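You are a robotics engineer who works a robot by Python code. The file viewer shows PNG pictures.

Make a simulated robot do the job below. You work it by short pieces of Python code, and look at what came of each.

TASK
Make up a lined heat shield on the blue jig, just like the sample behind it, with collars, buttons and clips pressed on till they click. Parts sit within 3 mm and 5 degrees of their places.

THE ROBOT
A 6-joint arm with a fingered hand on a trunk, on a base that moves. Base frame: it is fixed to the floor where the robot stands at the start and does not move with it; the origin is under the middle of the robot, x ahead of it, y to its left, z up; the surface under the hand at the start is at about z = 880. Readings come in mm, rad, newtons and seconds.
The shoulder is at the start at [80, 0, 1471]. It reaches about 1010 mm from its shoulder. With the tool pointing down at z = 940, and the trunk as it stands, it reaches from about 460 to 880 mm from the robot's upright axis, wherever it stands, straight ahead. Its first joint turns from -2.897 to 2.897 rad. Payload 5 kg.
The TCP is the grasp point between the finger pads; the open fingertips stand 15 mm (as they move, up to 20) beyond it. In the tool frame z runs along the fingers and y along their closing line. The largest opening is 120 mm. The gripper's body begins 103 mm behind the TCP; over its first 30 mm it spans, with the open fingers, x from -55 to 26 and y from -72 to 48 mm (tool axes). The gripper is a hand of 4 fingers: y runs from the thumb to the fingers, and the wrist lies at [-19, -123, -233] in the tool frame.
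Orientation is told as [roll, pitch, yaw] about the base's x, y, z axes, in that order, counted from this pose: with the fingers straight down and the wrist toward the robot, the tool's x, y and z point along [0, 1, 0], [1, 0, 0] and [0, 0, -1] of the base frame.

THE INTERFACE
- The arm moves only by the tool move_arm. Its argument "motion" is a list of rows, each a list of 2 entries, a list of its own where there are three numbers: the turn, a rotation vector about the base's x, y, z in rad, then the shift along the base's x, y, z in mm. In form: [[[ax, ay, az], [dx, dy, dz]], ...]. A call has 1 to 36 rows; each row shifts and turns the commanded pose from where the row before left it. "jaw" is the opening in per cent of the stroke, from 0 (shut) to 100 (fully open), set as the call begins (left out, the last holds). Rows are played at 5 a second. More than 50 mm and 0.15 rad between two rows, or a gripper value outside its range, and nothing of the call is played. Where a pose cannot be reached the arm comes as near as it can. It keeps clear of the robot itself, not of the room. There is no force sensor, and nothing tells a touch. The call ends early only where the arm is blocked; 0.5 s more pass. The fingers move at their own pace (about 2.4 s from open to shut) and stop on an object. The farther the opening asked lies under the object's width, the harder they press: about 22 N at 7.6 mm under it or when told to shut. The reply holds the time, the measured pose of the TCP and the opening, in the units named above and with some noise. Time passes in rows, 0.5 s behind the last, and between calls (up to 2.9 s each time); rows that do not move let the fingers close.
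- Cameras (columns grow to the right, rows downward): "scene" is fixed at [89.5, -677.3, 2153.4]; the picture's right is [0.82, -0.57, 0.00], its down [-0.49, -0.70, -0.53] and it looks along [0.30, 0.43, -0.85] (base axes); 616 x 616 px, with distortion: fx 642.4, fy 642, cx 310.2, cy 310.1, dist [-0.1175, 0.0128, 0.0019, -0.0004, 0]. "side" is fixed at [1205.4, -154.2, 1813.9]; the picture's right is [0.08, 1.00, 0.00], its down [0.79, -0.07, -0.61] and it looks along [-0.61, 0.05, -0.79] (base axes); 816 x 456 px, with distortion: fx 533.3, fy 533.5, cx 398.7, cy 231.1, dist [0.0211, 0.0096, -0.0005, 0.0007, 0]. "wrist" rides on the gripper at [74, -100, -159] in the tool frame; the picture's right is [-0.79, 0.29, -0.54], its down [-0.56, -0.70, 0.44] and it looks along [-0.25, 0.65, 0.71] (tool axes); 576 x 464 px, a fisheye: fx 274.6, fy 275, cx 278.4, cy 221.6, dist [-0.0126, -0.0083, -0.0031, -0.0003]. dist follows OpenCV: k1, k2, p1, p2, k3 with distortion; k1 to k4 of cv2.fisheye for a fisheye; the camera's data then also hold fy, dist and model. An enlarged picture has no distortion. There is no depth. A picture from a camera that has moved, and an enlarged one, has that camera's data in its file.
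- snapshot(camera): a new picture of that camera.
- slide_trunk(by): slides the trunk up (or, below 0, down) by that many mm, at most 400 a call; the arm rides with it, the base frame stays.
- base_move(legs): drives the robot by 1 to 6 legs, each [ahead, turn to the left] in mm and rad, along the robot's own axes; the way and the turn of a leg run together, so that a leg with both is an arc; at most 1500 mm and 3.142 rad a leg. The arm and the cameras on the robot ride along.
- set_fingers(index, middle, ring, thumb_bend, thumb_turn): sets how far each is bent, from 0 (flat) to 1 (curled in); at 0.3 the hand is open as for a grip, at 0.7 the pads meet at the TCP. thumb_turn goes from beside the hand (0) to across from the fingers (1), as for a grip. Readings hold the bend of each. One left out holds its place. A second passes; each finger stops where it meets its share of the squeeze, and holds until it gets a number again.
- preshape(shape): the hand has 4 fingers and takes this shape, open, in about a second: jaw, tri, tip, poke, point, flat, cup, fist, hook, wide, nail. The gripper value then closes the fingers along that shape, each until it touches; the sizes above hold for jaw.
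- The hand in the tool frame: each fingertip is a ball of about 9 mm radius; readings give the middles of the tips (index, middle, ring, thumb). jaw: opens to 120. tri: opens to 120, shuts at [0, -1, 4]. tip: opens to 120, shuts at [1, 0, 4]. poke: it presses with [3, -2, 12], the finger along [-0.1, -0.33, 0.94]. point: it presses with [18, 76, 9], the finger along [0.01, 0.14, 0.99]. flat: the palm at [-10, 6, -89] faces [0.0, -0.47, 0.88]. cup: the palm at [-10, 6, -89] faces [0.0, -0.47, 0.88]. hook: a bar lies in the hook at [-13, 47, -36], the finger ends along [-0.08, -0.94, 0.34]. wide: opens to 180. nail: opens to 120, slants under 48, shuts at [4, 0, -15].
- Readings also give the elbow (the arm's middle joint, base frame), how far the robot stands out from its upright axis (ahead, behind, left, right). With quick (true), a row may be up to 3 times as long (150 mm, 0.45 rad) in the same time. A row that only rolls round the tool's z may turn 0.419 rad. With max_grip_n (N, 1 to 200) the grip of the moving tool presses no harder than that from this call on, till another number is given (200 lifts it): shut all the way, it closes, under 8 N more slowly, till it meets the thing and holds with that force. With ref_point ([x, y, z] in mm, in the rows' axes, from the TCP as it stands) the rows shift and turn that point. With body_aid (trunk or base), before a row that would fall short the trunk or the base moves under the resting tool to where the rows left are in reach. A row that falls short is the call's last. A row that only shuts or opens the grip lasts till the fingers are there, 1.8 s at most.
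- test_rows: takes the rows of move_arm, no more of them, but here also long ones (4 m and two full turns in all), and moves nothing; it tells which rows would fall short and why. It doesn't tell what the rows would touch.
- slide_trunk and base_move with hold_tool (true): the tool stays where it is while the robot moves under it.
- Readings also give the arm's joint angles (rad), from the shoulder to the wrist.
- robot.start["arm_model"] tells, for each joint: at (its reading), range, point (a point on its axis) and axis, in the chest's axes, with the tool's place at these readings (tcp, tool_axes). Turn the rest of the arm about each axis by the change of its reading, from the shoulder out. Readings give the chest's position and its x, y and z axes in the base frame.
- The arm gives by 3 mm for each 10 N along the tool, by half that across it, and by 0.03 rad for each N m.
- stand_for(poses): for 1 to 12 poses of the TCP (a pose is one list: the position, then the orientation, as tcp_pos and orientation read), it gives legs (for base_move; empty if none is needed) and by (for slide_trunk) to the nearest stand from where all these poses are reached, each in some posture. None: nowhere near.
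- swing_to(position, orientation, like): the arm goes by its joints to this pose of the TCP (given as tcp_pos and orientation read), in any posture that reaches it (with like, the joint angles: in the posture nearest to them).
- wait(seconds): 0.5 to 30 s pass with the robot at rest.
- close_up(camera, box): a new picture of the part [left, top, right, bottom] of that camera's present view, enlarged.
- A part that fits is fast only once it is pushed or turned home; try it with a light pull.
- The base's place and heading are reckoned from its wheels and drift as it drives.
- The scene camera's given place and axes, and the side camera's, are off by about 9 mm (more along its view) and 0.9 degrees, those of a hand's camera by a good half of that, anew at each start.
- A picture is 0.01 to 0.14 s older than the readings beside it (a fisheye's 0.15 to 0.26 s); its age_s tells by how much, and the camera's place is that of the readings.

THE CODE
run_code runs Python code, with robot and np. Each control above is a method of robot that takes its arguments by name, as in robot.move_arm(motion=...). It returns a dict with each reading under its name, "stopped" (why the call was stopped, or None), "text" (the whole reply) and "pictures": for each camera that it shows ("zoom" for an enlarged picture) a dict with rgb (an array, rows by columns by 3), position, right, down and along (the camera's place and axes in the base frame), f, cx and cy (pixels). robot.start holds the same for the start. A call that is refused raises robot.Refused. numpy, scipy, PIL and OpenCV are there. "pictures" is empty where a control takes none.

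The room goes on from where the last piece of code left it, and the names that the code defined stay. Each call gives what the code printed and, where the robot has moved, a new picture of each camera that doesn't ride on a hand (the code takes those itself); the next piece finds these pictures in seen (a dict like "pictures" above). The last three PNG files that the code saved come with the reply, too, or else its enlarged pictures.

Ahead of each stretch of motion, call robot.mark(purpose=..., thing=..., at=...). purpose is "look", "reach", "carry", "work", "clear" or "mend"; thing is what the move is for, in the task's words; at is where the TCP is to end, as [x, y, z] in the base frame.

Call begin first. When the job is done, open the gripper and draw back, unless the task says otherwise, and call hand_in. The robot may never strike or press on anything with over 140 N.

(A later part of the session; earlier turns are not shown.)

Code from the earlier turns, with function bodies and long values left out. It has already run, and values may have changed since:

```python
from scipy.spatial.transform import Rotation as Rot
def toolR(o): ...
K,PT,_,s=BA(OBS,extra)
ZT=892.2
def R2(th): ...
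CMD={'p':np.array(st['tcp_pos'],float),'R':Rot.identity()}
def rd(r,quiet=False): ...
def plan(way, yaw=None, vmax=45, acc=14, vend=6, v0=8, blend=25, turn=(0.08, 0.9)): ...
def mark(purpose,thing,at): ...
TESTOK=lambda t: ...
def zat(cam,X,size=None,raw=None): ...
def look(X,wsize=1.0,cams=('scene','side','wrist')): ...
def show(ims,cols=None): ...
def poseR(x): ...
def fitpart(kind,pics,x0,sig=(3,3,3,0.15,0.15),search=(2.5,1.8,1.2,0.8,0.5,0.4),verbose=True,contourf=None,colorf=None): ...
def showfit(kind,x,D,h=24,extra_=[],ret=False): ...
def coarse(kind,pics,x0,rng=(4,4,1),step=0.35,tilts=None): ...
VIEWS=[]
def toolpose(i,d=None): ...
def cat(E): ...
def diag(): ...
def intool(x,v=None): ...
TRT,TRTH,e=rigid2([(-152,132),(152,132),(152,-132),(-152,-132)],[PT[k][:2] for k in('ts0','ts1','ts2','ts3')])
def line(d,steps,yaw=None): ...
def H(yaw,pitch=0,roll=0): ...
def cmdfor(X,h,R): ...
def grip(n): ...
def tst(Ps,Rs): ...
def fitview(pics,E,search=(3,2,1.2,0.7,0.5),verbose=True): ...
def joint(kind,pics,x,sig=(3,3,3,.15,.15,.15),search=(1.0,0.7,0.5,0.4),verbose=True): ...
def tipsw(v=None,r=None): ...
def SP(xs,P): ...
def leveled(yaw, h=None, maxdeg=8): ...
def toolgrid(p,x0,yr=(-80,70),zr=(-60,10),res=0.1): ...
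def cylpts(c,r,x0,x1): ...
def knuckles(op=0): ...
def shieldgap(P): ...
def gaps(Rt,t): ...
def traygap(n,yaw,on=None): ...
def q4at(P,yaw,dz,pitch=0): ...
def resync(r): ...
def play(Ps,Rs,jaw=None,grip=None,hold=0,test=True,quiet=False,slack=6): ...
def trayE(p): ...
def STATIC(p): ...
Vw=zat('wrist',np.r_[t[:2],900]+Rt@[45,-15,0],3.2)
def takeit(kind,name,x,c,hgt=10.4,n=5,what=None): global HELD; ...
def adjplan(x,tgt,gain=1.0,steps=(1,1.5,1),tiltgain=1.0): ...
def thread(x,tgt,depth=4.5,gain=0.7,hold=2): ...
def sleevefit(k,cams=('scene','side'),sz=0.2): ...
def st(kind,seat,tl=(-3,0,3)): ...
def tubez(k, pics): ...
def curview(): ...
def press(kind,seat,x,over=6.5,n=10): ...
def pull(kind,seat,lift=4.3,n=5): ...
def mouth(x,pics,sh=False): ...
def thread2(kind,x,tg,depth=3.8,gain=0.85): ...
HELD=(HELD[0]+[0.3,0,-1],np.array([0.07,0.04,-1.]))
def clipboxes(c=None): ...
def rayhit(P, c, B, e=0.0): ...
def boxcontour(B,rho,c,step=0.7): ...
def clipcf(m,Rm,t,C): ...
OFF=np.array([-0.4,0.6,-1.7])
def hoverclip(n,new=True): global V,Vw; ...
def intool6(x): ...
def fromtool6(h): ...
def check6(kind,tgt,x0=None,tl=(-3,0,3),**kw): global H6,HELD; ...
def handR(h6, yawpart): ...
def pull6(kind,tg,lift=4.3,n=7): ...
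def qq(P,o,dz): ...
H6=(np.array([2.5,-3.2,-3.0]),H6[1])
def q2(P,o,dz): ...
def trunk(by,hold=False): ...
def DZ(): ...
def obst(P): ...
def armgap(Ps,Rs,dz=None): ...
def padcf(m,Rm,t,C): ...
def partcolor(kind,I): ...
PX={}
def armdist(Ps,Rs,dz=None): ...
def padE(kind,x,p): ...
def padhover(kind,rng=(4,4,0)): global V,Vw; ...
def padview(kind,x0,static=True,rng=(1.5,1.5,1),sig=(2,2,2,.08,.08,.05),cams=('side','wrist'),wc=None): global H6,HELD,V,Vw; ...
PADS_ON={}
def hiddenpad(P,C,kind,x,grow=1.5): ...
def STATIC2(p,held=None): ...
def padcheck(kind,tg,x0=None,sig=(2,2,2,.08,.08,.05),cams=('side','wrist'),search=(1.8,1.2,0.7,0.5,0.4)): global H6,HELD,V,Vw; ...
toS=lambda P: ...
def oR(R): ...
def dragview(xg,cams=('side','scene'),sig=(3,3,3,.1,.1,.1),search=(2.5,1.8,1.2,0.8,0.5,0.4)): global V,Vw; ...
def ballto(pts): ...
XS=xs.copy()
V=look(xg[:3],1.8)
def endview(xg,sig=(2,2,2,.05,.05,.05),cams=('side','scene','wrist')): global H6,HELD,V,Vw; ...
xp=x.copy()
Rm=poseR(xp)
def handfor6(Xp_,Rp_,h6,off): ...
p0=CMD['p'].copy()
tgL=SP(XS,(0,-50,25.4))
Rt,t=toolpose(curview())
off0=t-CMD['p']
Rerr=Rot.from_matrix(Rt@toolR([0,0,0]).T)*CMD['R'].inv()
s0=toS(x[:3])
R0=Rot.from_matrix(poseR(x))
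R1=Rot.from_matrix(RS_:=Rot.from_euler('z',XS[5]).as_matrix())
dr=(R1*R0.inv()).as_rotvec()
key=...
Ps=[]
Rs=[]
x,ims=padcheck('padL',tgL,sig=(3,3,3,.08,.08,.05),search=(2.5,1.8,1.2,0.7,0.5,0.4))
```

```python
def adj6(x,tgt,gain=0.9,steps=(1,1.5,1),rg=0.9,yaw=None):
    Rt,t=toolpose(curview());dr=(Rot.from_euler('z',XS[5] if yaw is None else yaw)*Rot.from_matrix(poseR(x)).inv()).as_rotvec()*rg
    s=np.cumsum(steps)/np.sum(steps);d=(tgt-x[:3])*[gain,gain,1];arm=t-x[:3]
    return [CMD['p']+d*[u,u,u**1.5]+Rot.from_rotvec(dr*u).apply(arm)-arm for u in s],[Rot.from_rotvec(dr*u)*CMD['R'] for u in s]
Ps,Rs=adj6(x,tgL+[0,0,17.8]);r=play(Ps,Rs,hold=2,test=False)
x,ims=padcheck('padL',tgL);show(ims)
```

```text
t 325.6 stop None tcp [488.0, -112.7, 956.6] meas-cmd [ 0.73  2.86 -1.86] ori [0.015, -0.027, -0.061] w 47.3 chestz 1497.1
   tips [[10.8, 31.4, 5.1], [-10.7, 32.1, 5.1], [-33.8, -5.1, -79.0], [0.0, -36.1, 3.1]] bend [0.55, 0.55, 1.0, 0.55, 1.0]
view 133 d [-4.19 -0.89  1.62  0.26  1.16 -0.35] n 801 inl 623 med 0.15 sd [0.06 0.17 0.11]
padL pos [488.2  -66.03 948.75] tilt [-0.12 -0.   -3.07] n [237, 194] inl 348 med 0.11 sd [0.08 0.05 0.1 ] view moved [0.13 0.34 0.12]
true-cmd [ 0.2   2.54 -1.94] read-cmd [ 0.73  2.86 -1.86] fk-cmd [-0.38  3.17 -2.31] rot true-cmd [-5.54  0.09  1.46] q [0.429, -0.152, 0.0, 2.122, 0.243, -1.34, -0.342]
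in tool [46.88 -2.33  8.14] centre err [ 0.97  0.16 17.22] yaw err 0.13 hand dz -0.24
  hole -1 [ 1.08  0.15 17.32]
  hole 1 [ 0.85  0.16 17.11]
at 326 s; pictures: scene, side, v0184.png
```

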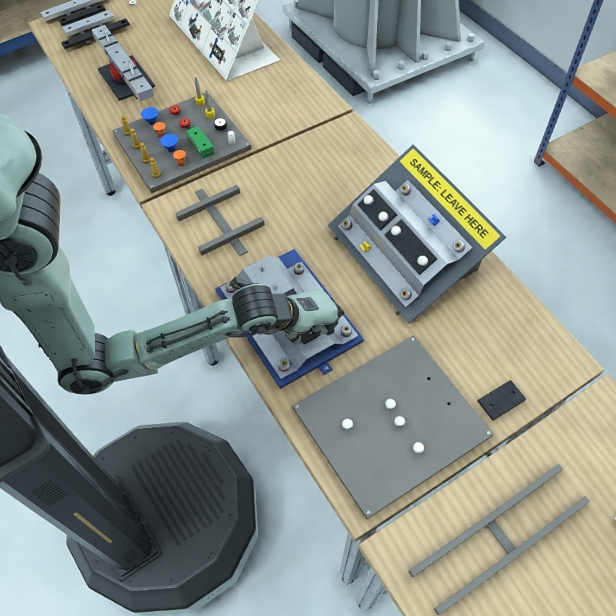

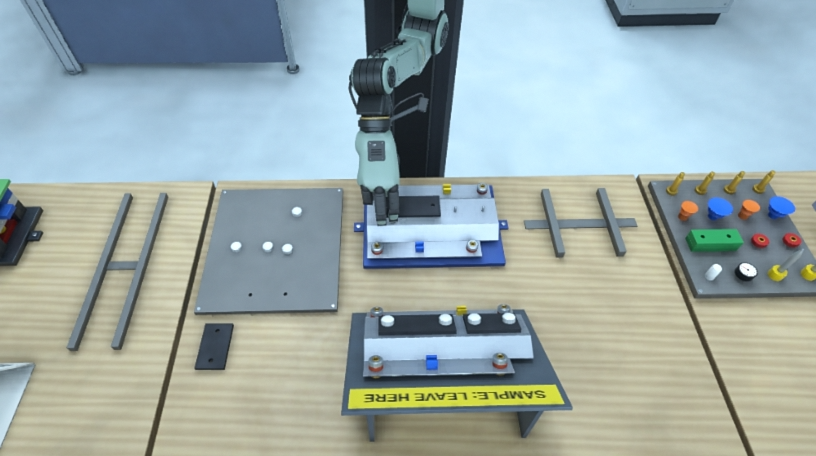

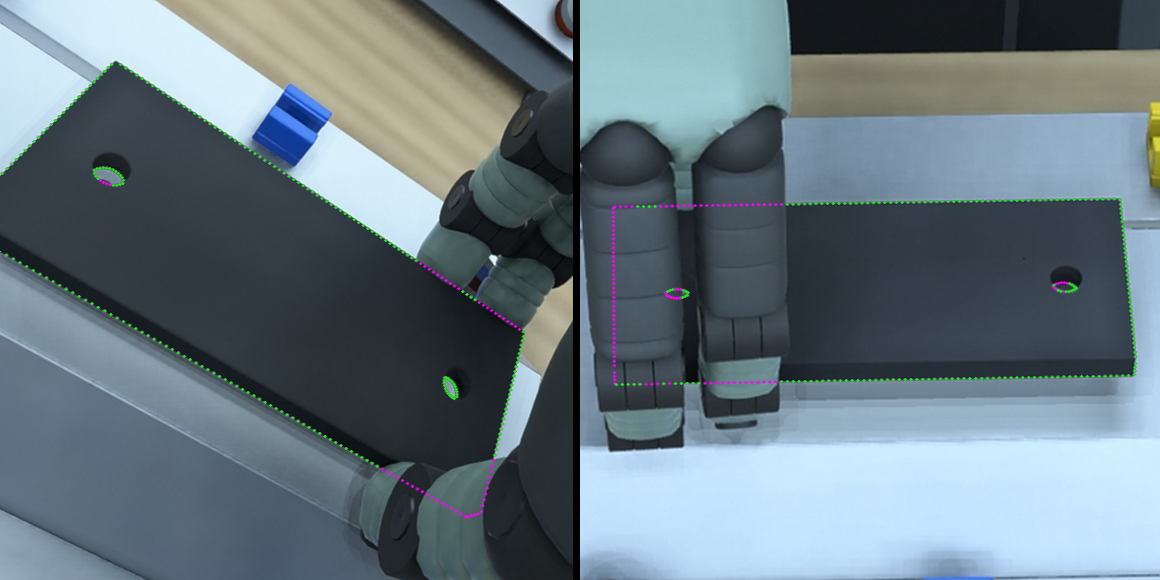

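```python
p0=CMD['p'].copy();d=np.r_[-0.75,-0.15,0]
r=play([p0+d-[0,0,z] for z in(0.4,2.5,5.5,8.5,10.6)],[CMD['R']]*5,hold=1,test=False)
x,ims=padcheck('padL',tgL);show(ims)
```

```text
t 327.1 stop None tcp [485.8, -113.2, 946.1] meas-cmd [-0.72  2.51 -1.76] ori [0.012, -0.028, -0.061] w 47.9 chestz 1497.1
   tips [[10.8, 31.4, 5.1], [-11.1, 32.4, 3.9], [-33.8, -5.1, -79.0], [0.0, -36.1, 3.1]] bend [0.55, 0.55, 1.0, 0.53, 1.0]
view 134 d [-3.24  2.72  1.22  0.49  0.55  0.11] n 749 inl 558 med 0.14 sd [0.05 0.18 0.11]
padL pos [487.91 -66.81 938.26] tilt [-0.48 -0.1  -3.64] n [230, 169] inl 314 med 0.07 sd [0.08 0.05 0.1 ] view moved [ 0.15  0.14 -0.03]
true-cmd [ 0.08  1.64 -1.6 ] read-cmd [-0.72  2.51 -1.76] fk-cmd [-0.98  1.75 -2.36] rot true-cmd [-3.64  3.38  1.2 ] q [0.435, -0.161, 0.0, 2.098, 0.248, -1.309, -0.356]
in tool [47.16 -1.77  8.48] centre err [ 0.68 -0.62  6.73] yaw err -0.44 hand dz 0.10
  hole -1 [ 0.3  -0.6   7.14]
  hole 1 [ 1.06 -0.65  6.32]
at 327 s; pictures: scene, side, v0185.png
```

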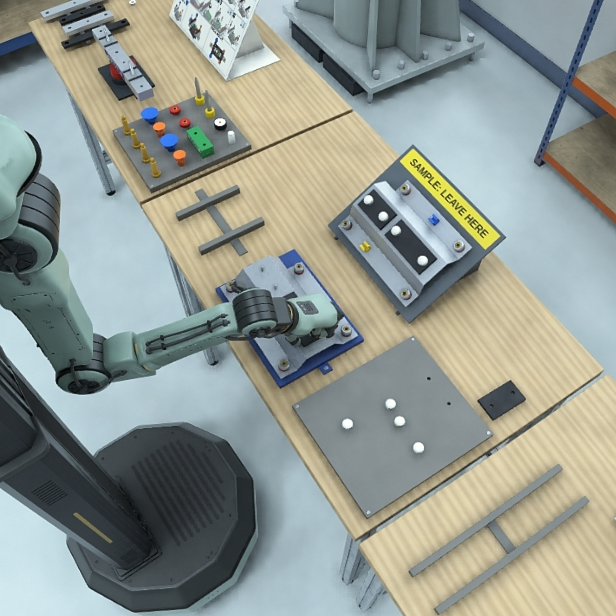

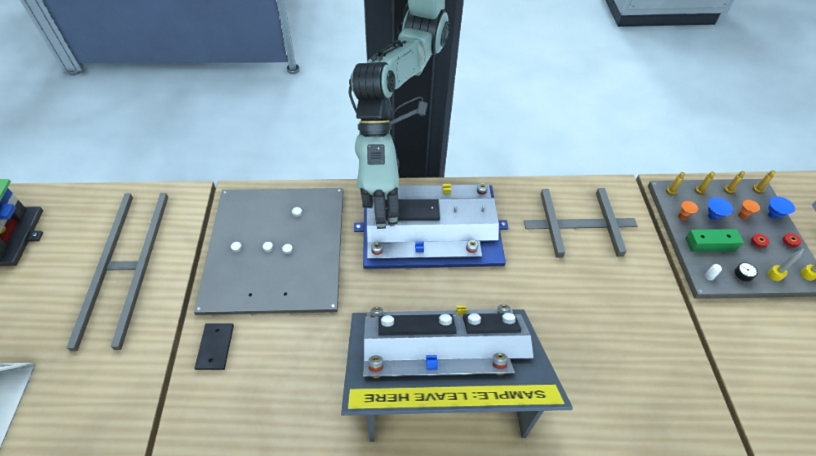

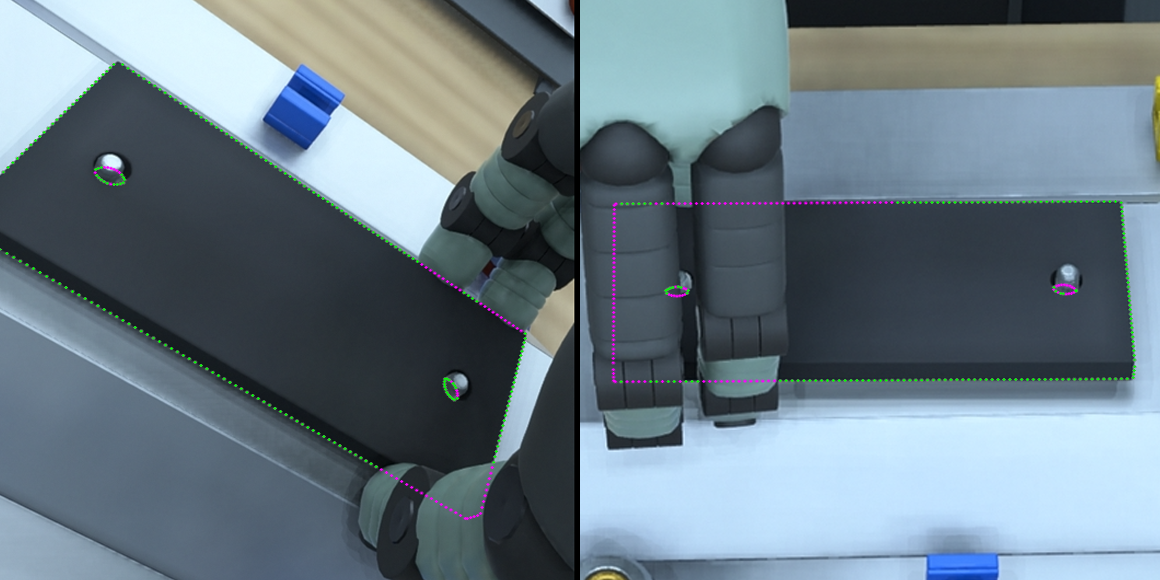

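```python
print(TRT,np.degrees(TRTH),[PT[k] for k in('ts0','ts1','ts2','ts3')],ZT)
xS=PX['padS'];l=R2(-TRTH)@(xS[:2]-TRT);print('pad in tray frame',l,np.degrees(xS[5]-TRTH))
yS=np.degrees(xS[5])
for dz in(-260,-245,-230,-215):
    print(dz,'pick',q2([745.8,-459,896],(0,0,yS),dz),'| hop',q2([682,-452,912],(0,0,yS),dz),'| regrip',q2([709,-454,901],(0,0,yS),dz))
for via,yw in(((640,-360,975),-70),((660,-380,975),-70),((680,-400,975),-70),((690,-410,975),-60),((660,-380,1000),-80)):
    print(via,[q2(via,(0,0,yw),dz) for dz in(30,-100,-240)],armdist([np.array(via,float)],[H(yw)],-240))
for dz in(-140,-125,-110): print(dz,q2(SP(XS,(0,107,55)),(0,0,-3),dz),q2(SP(XS,(0,107,38)),(0,0,-3),dz),q2([709,-454,901+dz+240],(0,0,yS),dz))
```

```text
[ 522.34 -357.76] -3.1877778770369627 [array([ 377.92, -217.53,  892.84]), array([ 681.44, -234.43,  892.82]), array([ 666.77, -498.  ,  892.81]), array([ 363.25, -481.08,  892.81])] 892.1805072468958
pad in tray frame [228.74 -88.66] -91.53222212296303
-260 pick ok q2 1.22 q4 0.52 q6 -1.48 ex 432 | hop ok q2 0.99 q4 1.08 q6 -1.74 ex 395 | regrip ok q2 1.05 q4 0.90 q6 -1.65 ex 409
-245 pick ok q2 1.22 q4 0.49 q6 -1.45 ex 432 | hop ok q2 0.97 q4 1.07 q6 -1.71 ex 392 | regrip ok q2 1.04 q4 0.89 q6 -1.63 ex 406
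-230 pick ok q2 1.22 q4 0.44 q6 -1.42 ex 432 | hop ok q2 0.95 q4 1.06 q6 -1.69 ex 389 | regrip ok q2 1.03 q4 0.87 q6 -1.60 ex 404
-215 pick ok q2 1.23 q4 0.38 q6 -1.37 ex 432 | hop ok q2 0.94 q4 1.05 q6 -1.66 ex 386 | regrip ok q2 1.01 q4 0.85 q6 -1.57 ex 402
(640, -360, 975) ['ok q2 0.48 q4 1.36 q6 -1.36 ex 277', 'ok q2 0.58 q4 1.58 q6 -1.65 ex 308', 'ok q2 0.78 q4 1.67 q6 -1.92 ex 361'] [(47, [361, -141, 969])]
(660, -380, 975) ['ok q2 0.55 q4 1.23 q6 -1.30 ex 298', 'ok q2 0.64 q4 1.47 q6 -1.60 ex 323', 'ok q2 0.83 q4 1.56 q6 -1.86 ex 370'] [(60, [370, -151, 985])]
(680, -400, 975) ['ok q2 0.63 q4 1.09 q6 -1.24 ex 319', 'ok q2 0.71 q4 1.34 q6 -1.54 ex 338', 'ok q2 0.89 q4 1.44 q6 -1.79 ex 379'] [(77, [379, -161, 1003])]
(690, -410, 975) ['ok q2 0.65 q4 1.07 q6 -1.15 ex 317', 'ok q2 0.72 q4 1.32 q6 -1.47 ex 335', 'ok q2 0.90 q4 1.42 q6 -1.73 ex 374'] [(80, [374, -174, 1005])]
(660, -380, 1000) ['ok q2 0.60 q4 1.22 q6 -1.43 ex 315', 'ok q2 0.70 q4 1.43 q6 -1.70 ex 342', 'ok q2 0.90 q4 1.50 q6 -1.93 ex 388'] [(78, [388, -150, 1007])]
-140 ok q2 0.12 q4 2.45 q6 -1.94 ex 162 ok q2 0.08 q4 2.43 q6 -1.88 ex 147 ok q2 1.03 q4 0.88 q6 -1.62 ex 406
-125 ok q2 0.08 q4 2.43 q6 -1.88 ex 148 ok q2 0.04 q4 2.41 q6 -1.82 ex 134 ok q2 1.03 q4 0.88 q6 -1.62 ex 406
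-110 ok q2 0.05 q4 2.41 q6 -1.83 ex 136 ok q2 0.01 q4 2.38 q6 -1.77 ex 122 ok q2 1.03 q4 0.88 q6 -1.62 ex 406
at 327 s; pictures: none, as the robot has not moved
```

```python
p0=CMD['p'].copy();R=H(-82);VIA=np.array([705,-420,972.])
Ps,Rs=plan([[p0[0],p0[1],982],VIA],R,blend=[(28,60)],v0=6,acc=12,vend=6,turn=(0.15,0.95));t=tst(Ps,Rs);assert TESTOK(t),t
print([q2(VIA,(0,0,-82),dz) for dz in(30,-220)],armdist([VIA],[R],-220))
mark('clear','long pad',p0+[0,0,28]);play([],[],jaw=51,hold=1,quiet=True)
mark('reach','short pad',np.r_[xS[:2],895]);r=play(Ps,Rs,quiet=False)
x,D=fitpart('padL',[zat('side',tgL,1.0),zat('scene',tgL,1.0)],np.r_[tgL,0,0,XS[5]],sig=(3,3,3,.1,.1,.1));print(toS(x[:3]),np.degrees(x[5]-XS[5]));PADS_ON['padL']=x.copy()
show(showfit('padL',x,D,h=80,ret=True))
```

```text
['ok q2 0.81 q4 0.74 q6 -1.21 ex 366', 'ok q2 0.97 q4 1.19 q6 -1.72 ex 397'] [(108, [397, -162, 1050])]
t 332.0 stop None tcp [703.9, -417.3, 969.4] meas-cmd [-1.1  2.7 -2.6] ori [-0.005, 0.002, -1.43] w 61.6 chestz 1497.1
   tips [[10.0, 39.4, 5.2], [-10.7, 40.5, 5.2], [-33.0, -8.8, -66.4], [0.4, -40.8, 3.3]] bend [0.5, 0.49, 0.95, 0.49, 1.0]
padL pos [486.82 -66.87 933.34] tilt deg [-0.07  0.88 -3.67] n [268, 124] inl 331 med 0.06 sd [0.06 0.04 0.08] [0.09 0.09 0.07]
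[ -0.37 -50.71  27.21] -0.46806208727267
at 332 s; pictures: scene, side, v0186.png
```

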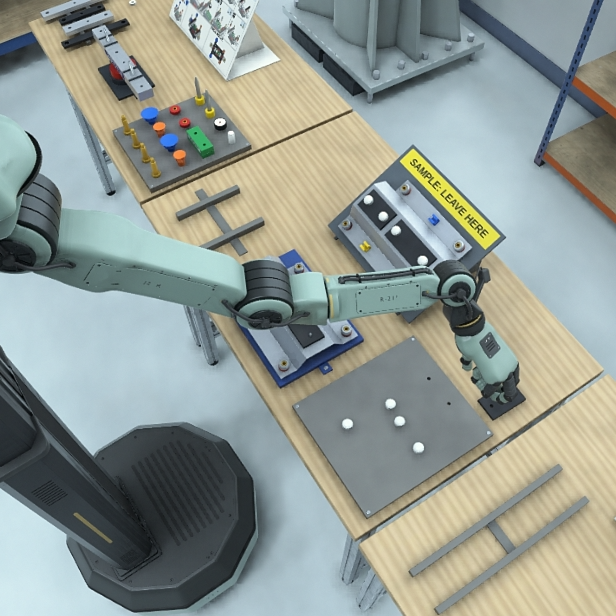

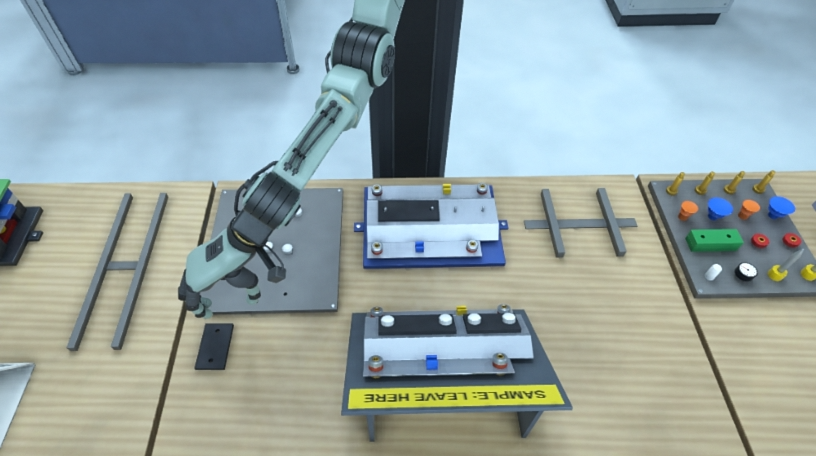

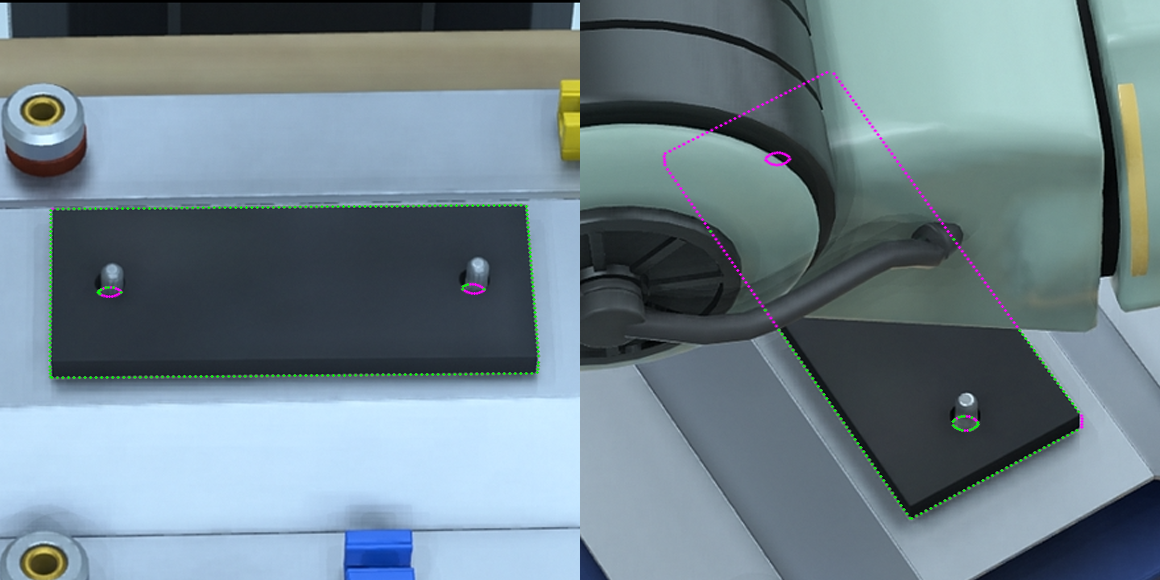

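```python
trunk(-250,hold=True)
R=H(yS,0);T=np.r_[xS[:2],881.5+26]-np.array([-0.7,2.2,-2.5])
Ps,Rs=plan([[T[0],T[1],955],T],R,blend=[(40,30)],v0=6,acc=9,vend=3,turn=(0.0,0.7));t=tst(Ps,Rs);assert TESTOK(t),t
print(armdist(Ps,Rs))
r=play(Ps,Rs,hold=2)
def padhover(kind,x0=None,sig=(1,1,.05,.002,.002,.02)):
    global V,Vw,H6,HELD
    x0=PX[kind] if x0 is None else x0;V=look(x0[:3]+[0,0,5],1.6);V['side']=zat('side',x0[:3]+[0,0,5],1.0);V['scene']=zat('scene',x0[:3]+[0,0,5],1.0)
    Rt,t=toolpose(curview());Vw=zat('wrist',np.r_[t[:2],900]+Rt@[20,-50,0],3.6)
    xf,_=fitpart(kind,[V['side'],V['scene']],x0,sig=sig,search=(1.5,1,0.6,0.4),verbose=True)
    xw=coarse(kind,[V['wrist']],xf,(3,3,0));VIEWS[curview()]['d'][3:5]+=(xf-xw)[:2]
    fitview([Vw,V['wrist']],cat([STATIC2(Vw,(kind,xf)),padE(kind,xf,Vw)]),search=(1.0,0.7,0.5))
    x,D=joint(kind,[V['wrist'],V['side'],V['scene']],xf,sig=sig);diag();ims=showfit(kind,x,D,h=60,ret=True)
    Rm=poseR(x);H6=intool6(x);HELD=intool(x);print('tips in pad',(tipsw()[[0,1,3]]-x[:3])@Rm,'pad in tool',H6[0],np.degrees(Rot.from_matrix(toolR([0,0,0])@H6[1]).as_rotvec()))
    return x,ims
x,ims=padhover('padS');show(ims)
```

```text
t 336.2 stop None tcp [705.0, -417.9, 969.1] meas-cmd [ 0.   2.1 -2.9] ori [-0.005, 0.0, -1.43] w 61.6 chestz 1248.5
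   tips [[10.0, 39.4, 5.2], [-10.7, 40.5, 5.2], [-33.0, -8.8, -66.4], [0.4, -40.8, 3.3]] bend [0.5, 0.49, 0.95, 0.49, 1.0]
[(112, [400, -164, 1055]), (124, [407, -167, 1070]), (149, [418, -174, 1098]), (191, [431, -180, 1141]), (201, [433, -181, 1151]), (201, [433, -181, 1151]), (201, [433, -181, 1151])]
t 338.2 stop None tcp [746.6, -458.6, 906.2] meas-cmd [ 0.1  2.6 -3.8] ori [-0.003, 0.004, -1.651] w 61.6 chestz 1248.6
   tips [[10.0, 39.4, 5.2], [-10.7, 40.5, 5.2], [-33.0, -8.8, -66.4], [0.4, -40.8, 3.3]] bend [0.5, 0.49, 0.95, 0.49, 1.0]
padS pos [ 745.96 -458.96  881.45] tilt deg [ -0.    -0.02 -94.74] n [162, 127] inl 213 med 0.11 sd [0.05 0.03 0.04] [0.1  0.1  0.05]
view 135 d [ 3.73 -0.18  2.9  -0.12  1.97  0.13] n 393 inl 320 med 0.08 sd [0.09 0.15 0.23]
padS pos [ 745.91 -458.96  881.41] tilt [ -0.06  -0.04 -94.74] n [158, 163, 128] inl 381 med 0.09 sd [0.05 0.03 0.04] view moved [-0.02 -0.38 -0.45]
true-cmd [-0.49  2.57 -2.72] read-cmd [ 0.1  2.6 -3.8] fk-cmd [-0.79  2.88 -1.5 ] rot true-cmd [5.53 1.23 1.82] q [0.471, 1.218, 0.0, 0.459, -0.595, -1.429, 1.19]
tips in pad [[ 39.03  10.17  20.4 ]
 [ 40.18 -10.53  20.44]
 [-41.13   0.4   22.83]] pad in tool [-0.03  0.48 25.87] [ 0.14 -0.36 -0.12]
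at 338 s; pictures: scene, side, v0187.png
```

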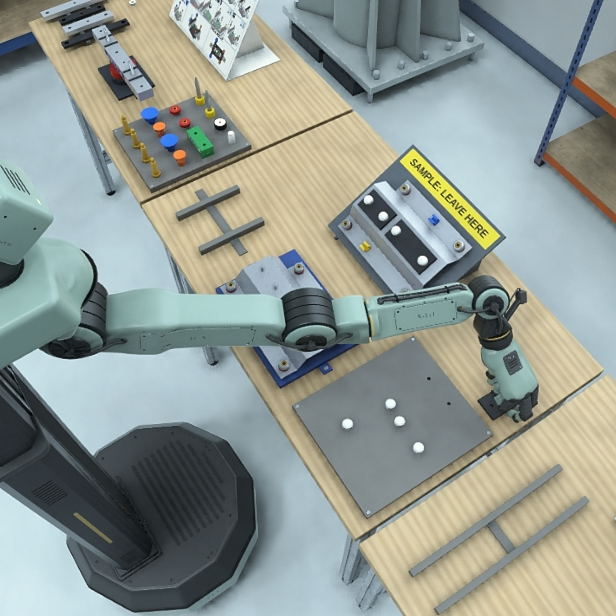

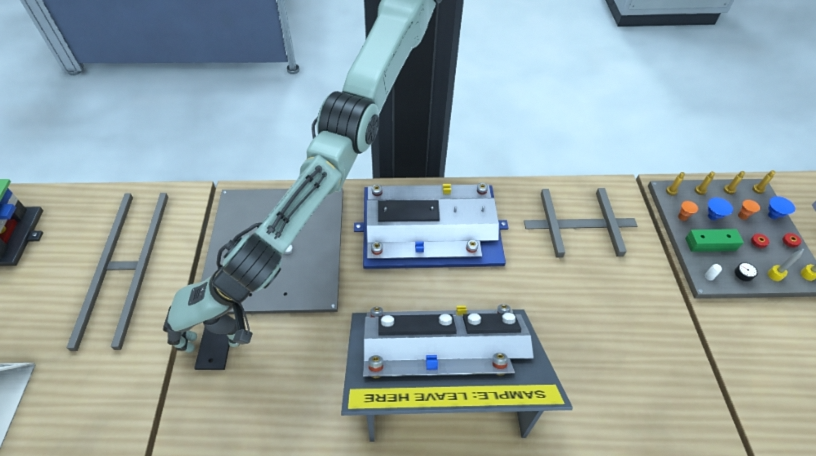

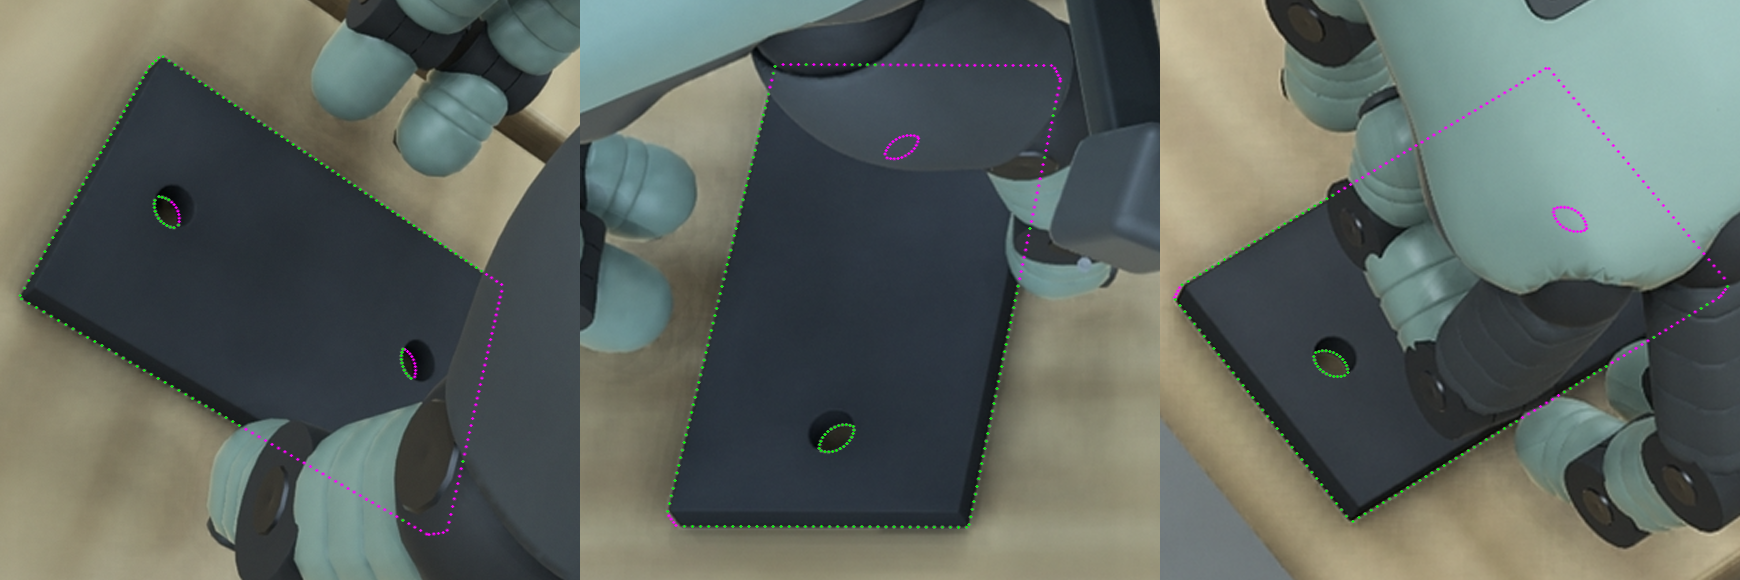

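```python
xS=x.copy();PX['padS']=xS;p0=CMD['p'].copy();R=H(yS,-1.2);dr=(R*CMD['R'].inv()).as_rotvec();d=poseR(xS)@[0.6,0,0]
zs=(3,8,11.3,12.8);us=(.5,1,1,1)
r=play([p0+d*u-[0,0,z] for z,u in zip(zs,us)],[Rot.from_rotvec(dr*u)*CMD['R'] for u in us],hold=2,test=False)
x,ims=padhover('padS');show(ims)
```

```text
t 339.7 stop None tcp [746.5, -459.7, 895.8] meas-cmd [ 0.05  2.1  -1.4 ] ori [-0.002, -0.018, -1.652] w 61.6 chestz 1248.6
   tips [[10.0, 39.4, 5.2], [-10.7, 40.5, 5.2], [-33.0, -8.8, -66.4], [0.4, -40.8, 3.3]] bend [0.5, 0.49, 0.95, 0.49, 1.0]
padS pos [ 745.94 -458.99  881.37] tilt deg [ -0.07  -0.06 -94.73] n [151, 129] inl 225 med 0.11 sd [0.05 0.03 0.04] [0.1  0.1  0.05]
view 136 d [ 2.97 -0.08  2.15 -0.02  1.89  0.28] n 365 inl 304 med 0.09 sd [0.11 0.16 0.24]
padS pos [ 745.86 -458.99  881.35] tilt [ -0.11  -0.06 -94.73] n [151, 152, 129] inl 357 med 0.08 sd [0.05 0.03 0.04] view moved [ 0.06 -0.24 -0.35]
true-cmd [-0.31  2.5  -1.63] read-cmd [ 0.05  2.1  -1.4 ] fk-cmd [-1.19  2.06 -0.16] rot true-cmd [4.45 0.92 1.3 ] q [0.466, 1.204, 0.0, 0.447, -0.621, -1.403, 1.215]
tips in pad [[ 39.77  10.36   9.58]
 [ 40.9  -10.34   9.65]
 [-40.44   0.64  10.31]] pad in tool [-0.28 -0.52 14.21] [ 0.15  0.85 -0.09]
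at 340 s; pictures: scene, side, v0188.png
```

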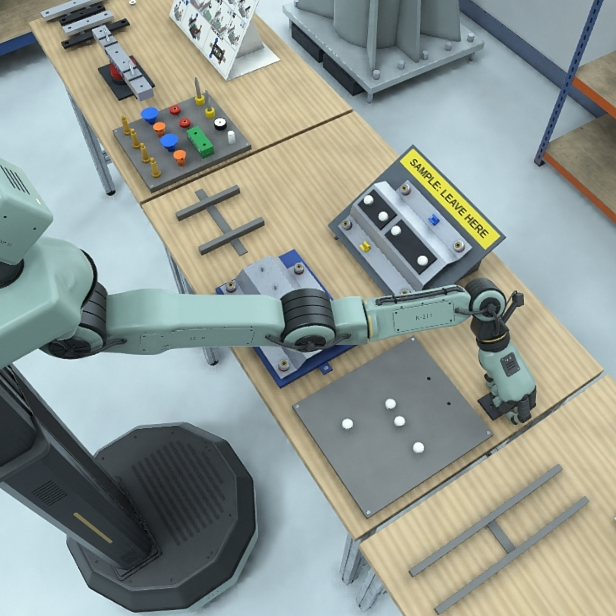

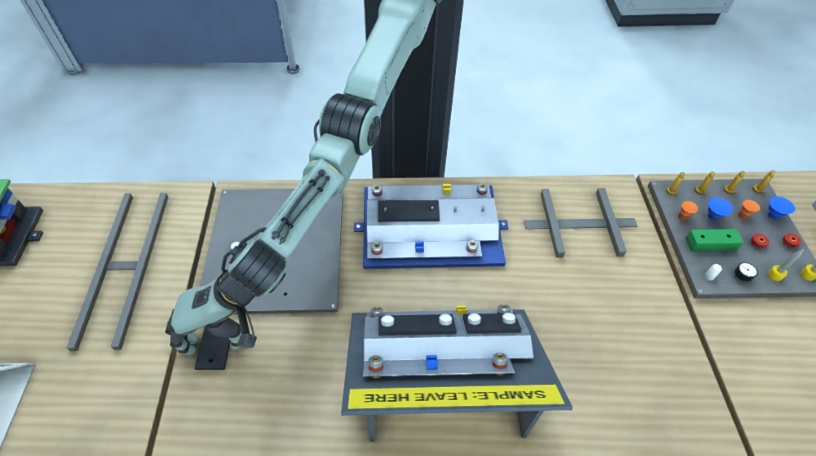

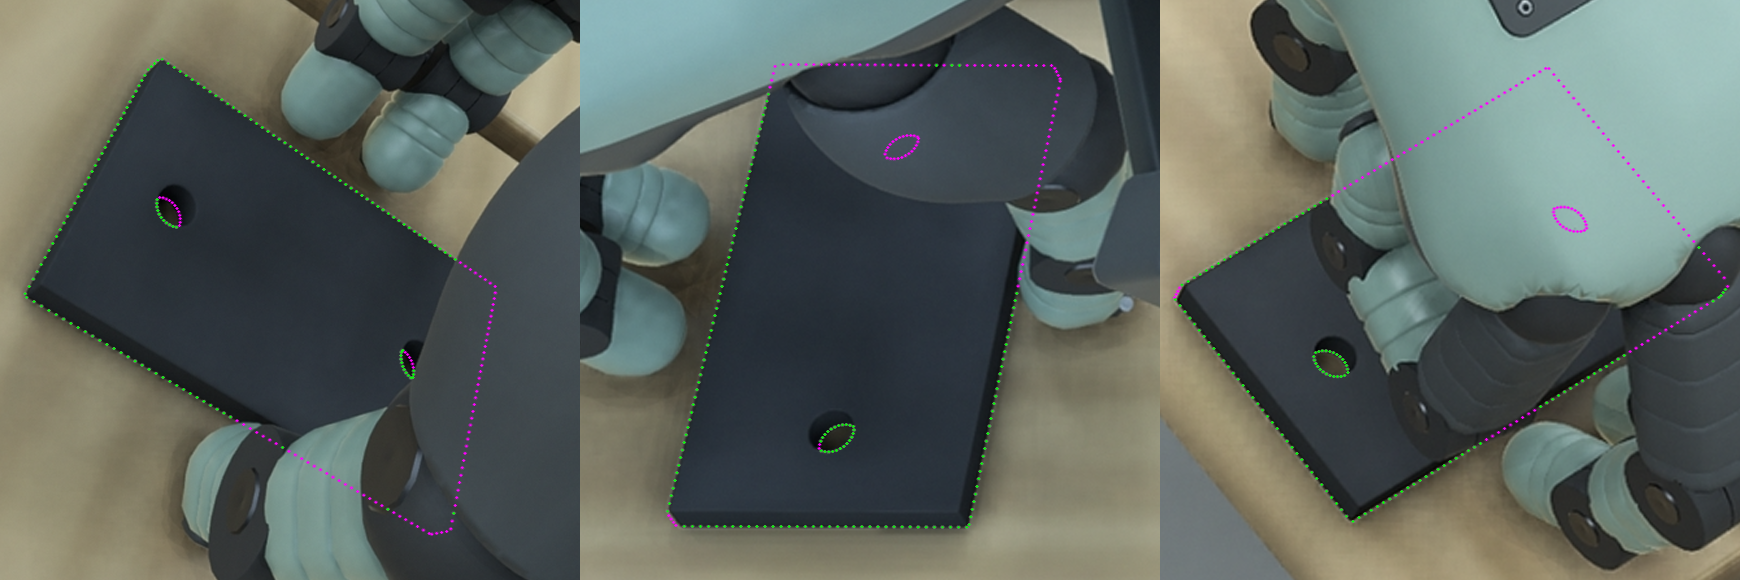

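```python
r=grip(5)
x,ims=padhover('padS',sig=(2,2,1,.03,.03,.05));show(ims)
```

```text
t 341.2 stop None tcp [746.4, -459.6, 895.9] meas-cmd [-0.05  2.2  -1.3 ] ori [-0.003, -0.02, -1.652] w 47.4 chestz 1248.6
   tips [[11.6, 29.5, 5.1], [-11.0, 31.1, 4.5], [-32.6, -7.8, -72.1], [0.2, -37.0, 3.0]] bend [0.56, 0.55, 0.98, 0.53, 1.0]
padS pos [ 745.09 -459.01  881.02] tilt deg [  0.12   1.36 -93.56] n [77, 54] inl 111 med 0.07 sd [0.09 0.08 0.08] [0.33 0.25 0.1 ]
view 137 d [ 4.75 -3.55 -1.71 -0.48  0.44  0.53] n 357 inl 282 med 0.14 sd [0.11 0.18 0.26]
padS pos [ 745.41 -458.81  881.13] tilt [ -0.15   0.36 -93.56] n [130, 74, 53] inl 192 med 0.09 sd [0.07 0.07 0.08] view moved [ 0.21 -0.48 -0.31]
true-cmd [-0.66  0.83 -1.31] read-cmd [-0.05  2.2  -1.3 ] fk-cmd [-0.38  2.92  0.07] rot true-cmd [ 6.75 -2.37 -3.04] q [0.464, 1.203, 0.0, 0.449, -0.623, -1.403, 1.215]
tips in pad [[ 31.99  11.37  10.06]
 [ 33.05 -11.27  10.5 ]
 [-34.78   1.51  11.35]] pad in tool [-0.59 -2.32 14.72] [-0.44  0.62  1.34]
at 341 s; pictures: scene, side, v0189.png
```

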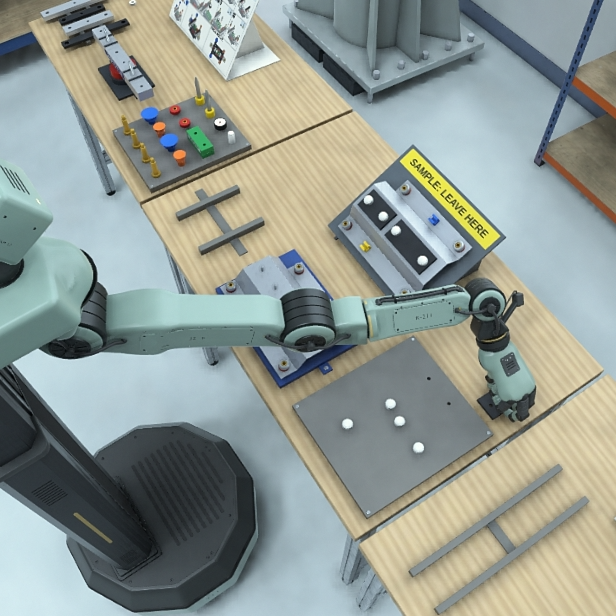

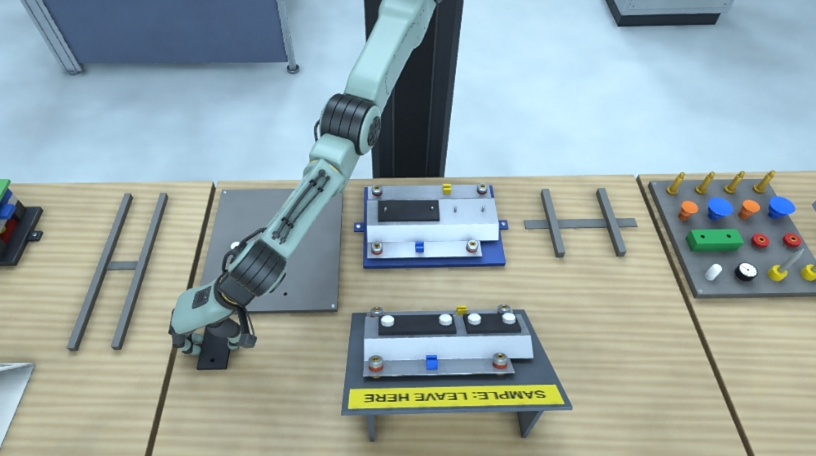

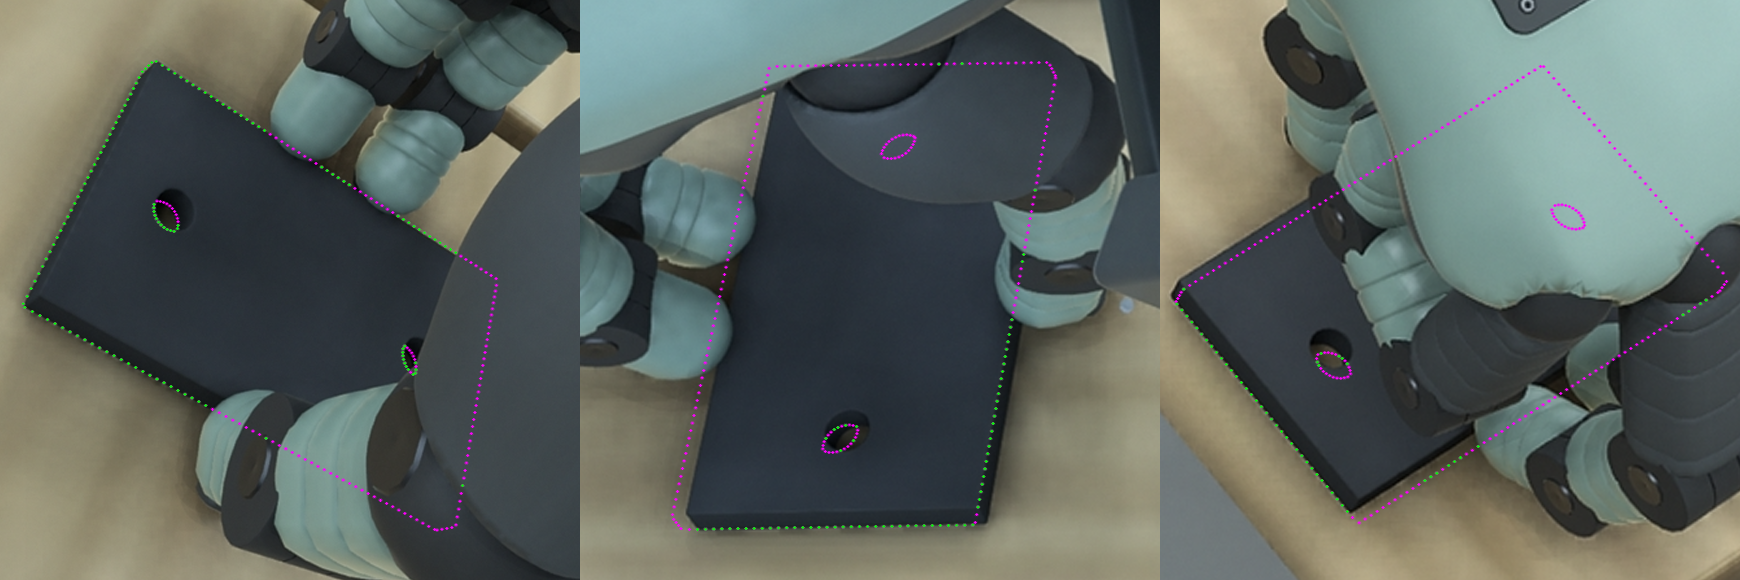

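```python
xc=coarse('padS',[V['side'],V['scene']],np.r_[x[:2],881.4,0,0,x[5]],(3,4,0));xg,D=fitpart('padS',[V['side'],V['scene']],xc,sig=(2,2,.1,.003,.003,.05),search=(1.2,.8,.5,.4))
l=R2(-TRTH)@(xg[:2]-TRT);dxy=R2(TRTH)@np.array([159.8-6.3-l[0],4.]);print(l,dxy)
p0=CMD['p'].copy();mark('carry','short pad',p0+np.r_[dxy,11])
key=[(0,4),(0.01,10.5),(.08,15.5),(.27,17.5),(.55,17.5),(.82,16.5),(.97,14),(1,11.8)]
r=play([p0+np.r_[dxy*u,z] for u,z in key],[CMD['R']]*len(key),hold=1)
x0=np.r_[xg[:2]+dxy,ZT,0,0,xg[5]];V=look(x0[:3],1.6);show([V[c]['rgb'] for c in('side','scene','wrist')])
```

```text
padS pos [ 745.72 -456.5   881.24] tilt deg [ -0.     0.03 -93.39] n [129, 108] inl 195 med 0.08 sd [0.06 0.03 0.06] [0.14 0.14 0.06]
[228.52 -86.16] [-74.68   8.17]
t 343.5 stop None tcp [671.4, -450.3, 908.4] meas-cmd [-0.37  3.33 -0.6 ] ori [-0.002, -0.02, -1.651] w 11.9 chestz 1248.6
   tips [[10.9, 10.7, 4.7], [-10.0, 15.0, 5.4], [-32.3, -7.9, -64.9], [0.7, -19.9, 4.2]] bend [0.67, 0.66, 0.95, 0.64, 1.0]
at 344 s; pictures: scene, side, v0190.png
```

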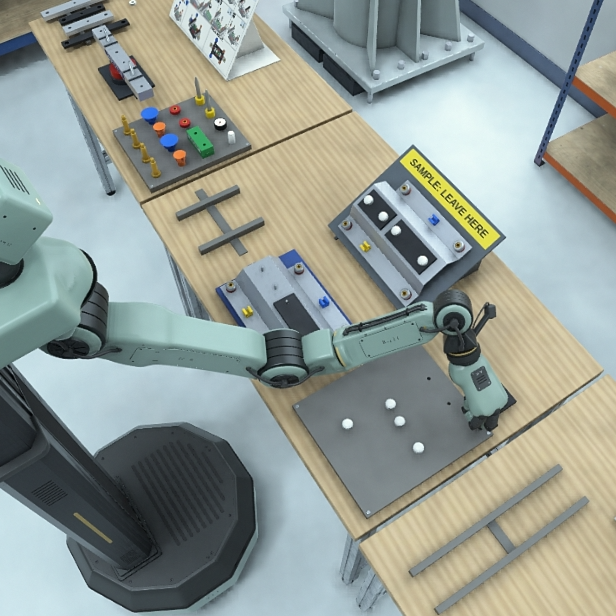

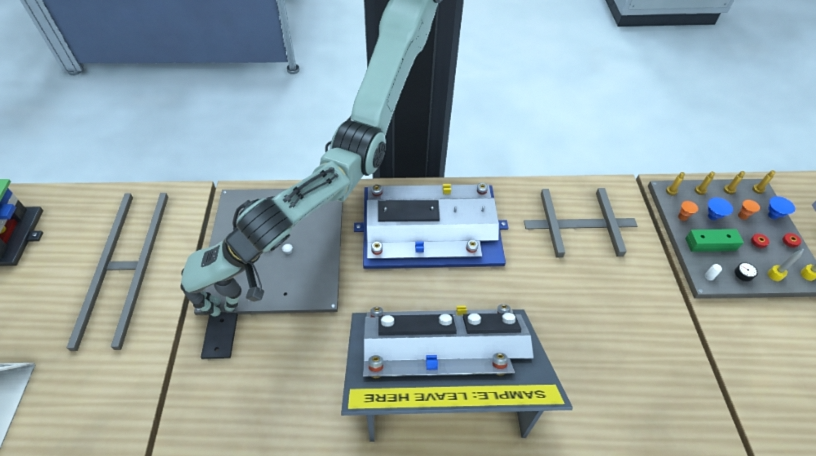

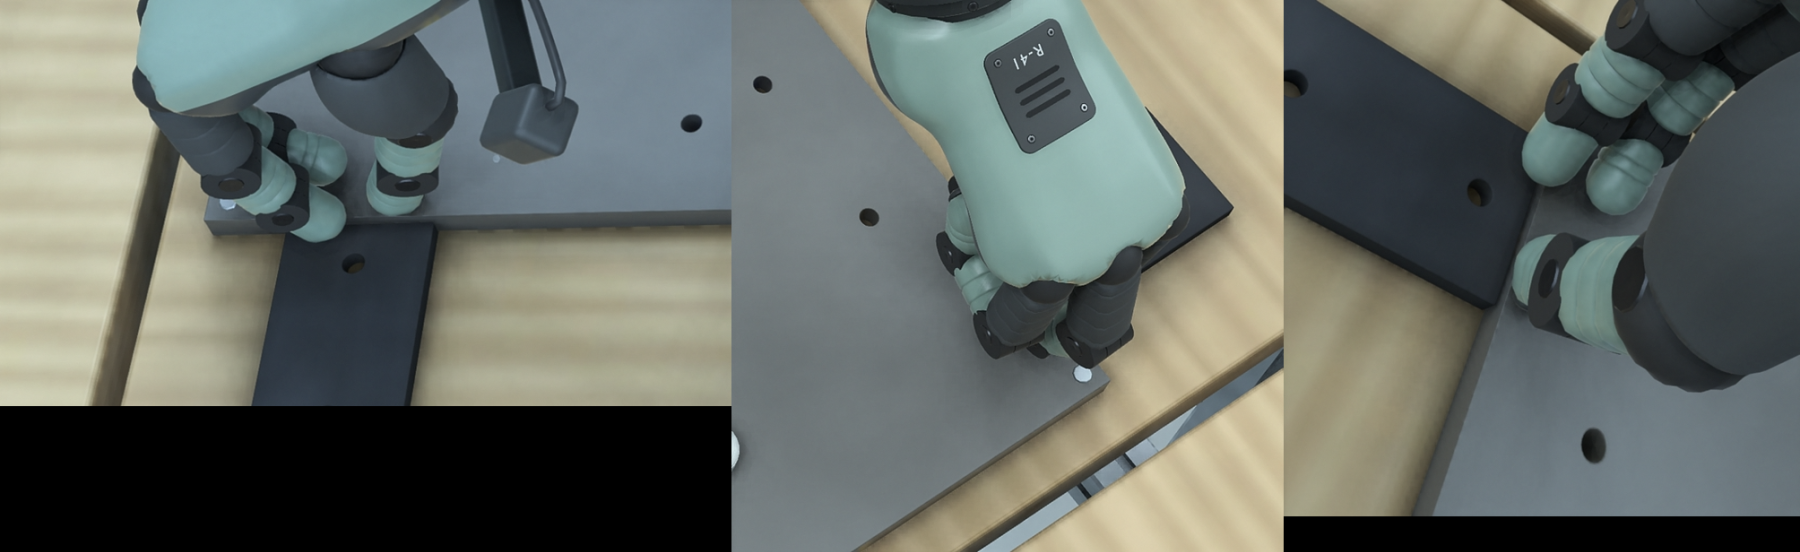

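```python
x0=np.r_[xg[:2]+dxy*0.3,881.4,0,0,TRTH-np.pi/2];pp=[zat('side',x0[:3],1.0),zat('wrist',x0[:3],1.8)]
xc=coarse('padS',pp[:1],x0,(4,5,0));xS,D=fitpart('padS',pp[:1],xc,sig=(3,3,.05,.002,.002,.08));PX['padS']=xS;print(R2(-TRTH)@(xS[:2]-TRT))
yS=np.degrees(xS[5]);R=H(yS,0.2);OFFS=np.array([-0.4,2.5,-2.5]);T=cmdfor(np.r_[xS[:2],0],np.array([2.7,-0.8,0]),R)+OFF-OFFS;T[2]=921
mark('mend','short pad',np.r_[T[:2],878]);p0=CMD['p'].copy()
Ps,Rs=plan([[p0[0],p0[1],921],T],R,blend=[(10,25)],v0=5,acc=8,vend=5,turn=(0.1,0.9));r=play(Ps,Rs,jaw=45,quiet=True)
rd(robot.preshape(shape='nail'),True)
Ps,Rs=line([0,0,-19],[3,4,5,4,3]);r=play(Ps,Rs,jaw=43.3,grip=7,hold=3,test=False)
x,ims=padhover('padS');show(ims)
```

```text
padS pos [ 724.26 -452.17  881.4 ] tilt deg [  0.07  -0.05 -92.63] n [209] inl 177 med 0.04 sd [0.06 0.03 0.05] [0.1  0.1  0.06]
[206.85 -83.03]
t 348.0 stop None tcp [721.8, -452.9, 898.1] meas-cmd [-0.12  2.44 -3.9 ] ori [-0.008, 0.008, -1.614] w 52.1 chestz 1248.6
   tips [[1.9, 35.1, -11.3], [-11.7, -4.0, -55.0], [-32.3, -7.9, -64.9], [2.1, -36.0, -13.1]] bend [0.6, 0.93, 0.95, 0.41, 1.0]
padS pos [ 724.09 -452.17  881.39] tilt deg [  0.09  -0.04 -92.74] n [173, 74] inl 174 med 0.06 sd [0.05 0.03 0.04] [0.1  0.09 0.06]
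view 139 d [ 4.91  1.07  2.5   0.33  2.08 -0.16] n 378 inl 321 med 0.1 sd [0.09 0.14 0.23]
padS pos [ 724.08 -452.16  881.38] tilt [  0.06  -0.1  -92.71] n [188, 175, 73] inl 343 med 0.04 sd [0.05 0.03 0.04] view moved [ 0.07 -0.21 -0.32]
true-cmd [-0.01  2.8  -2.92] read-cmd [-0.12  2.44 -3.9 ] fk-cmd [-0.6   2.73 -1.54] rot true-cmd [6.56 2.24 1.62] q [0.483, 1.051, 0.0, 0.792, -0.574, -1.545, 1.058]
tips in pad [[ 35.65  -0.06  28.68]
 [ -3.02 -13.6   72.78]
 [-35.43  -0.08  31.11]] pad in tool [ 2.19 -0.29 17.7 ] [ 0.24 -0.51 -0.18]
at 348 s; pictures: scene, side, v0191.png
```

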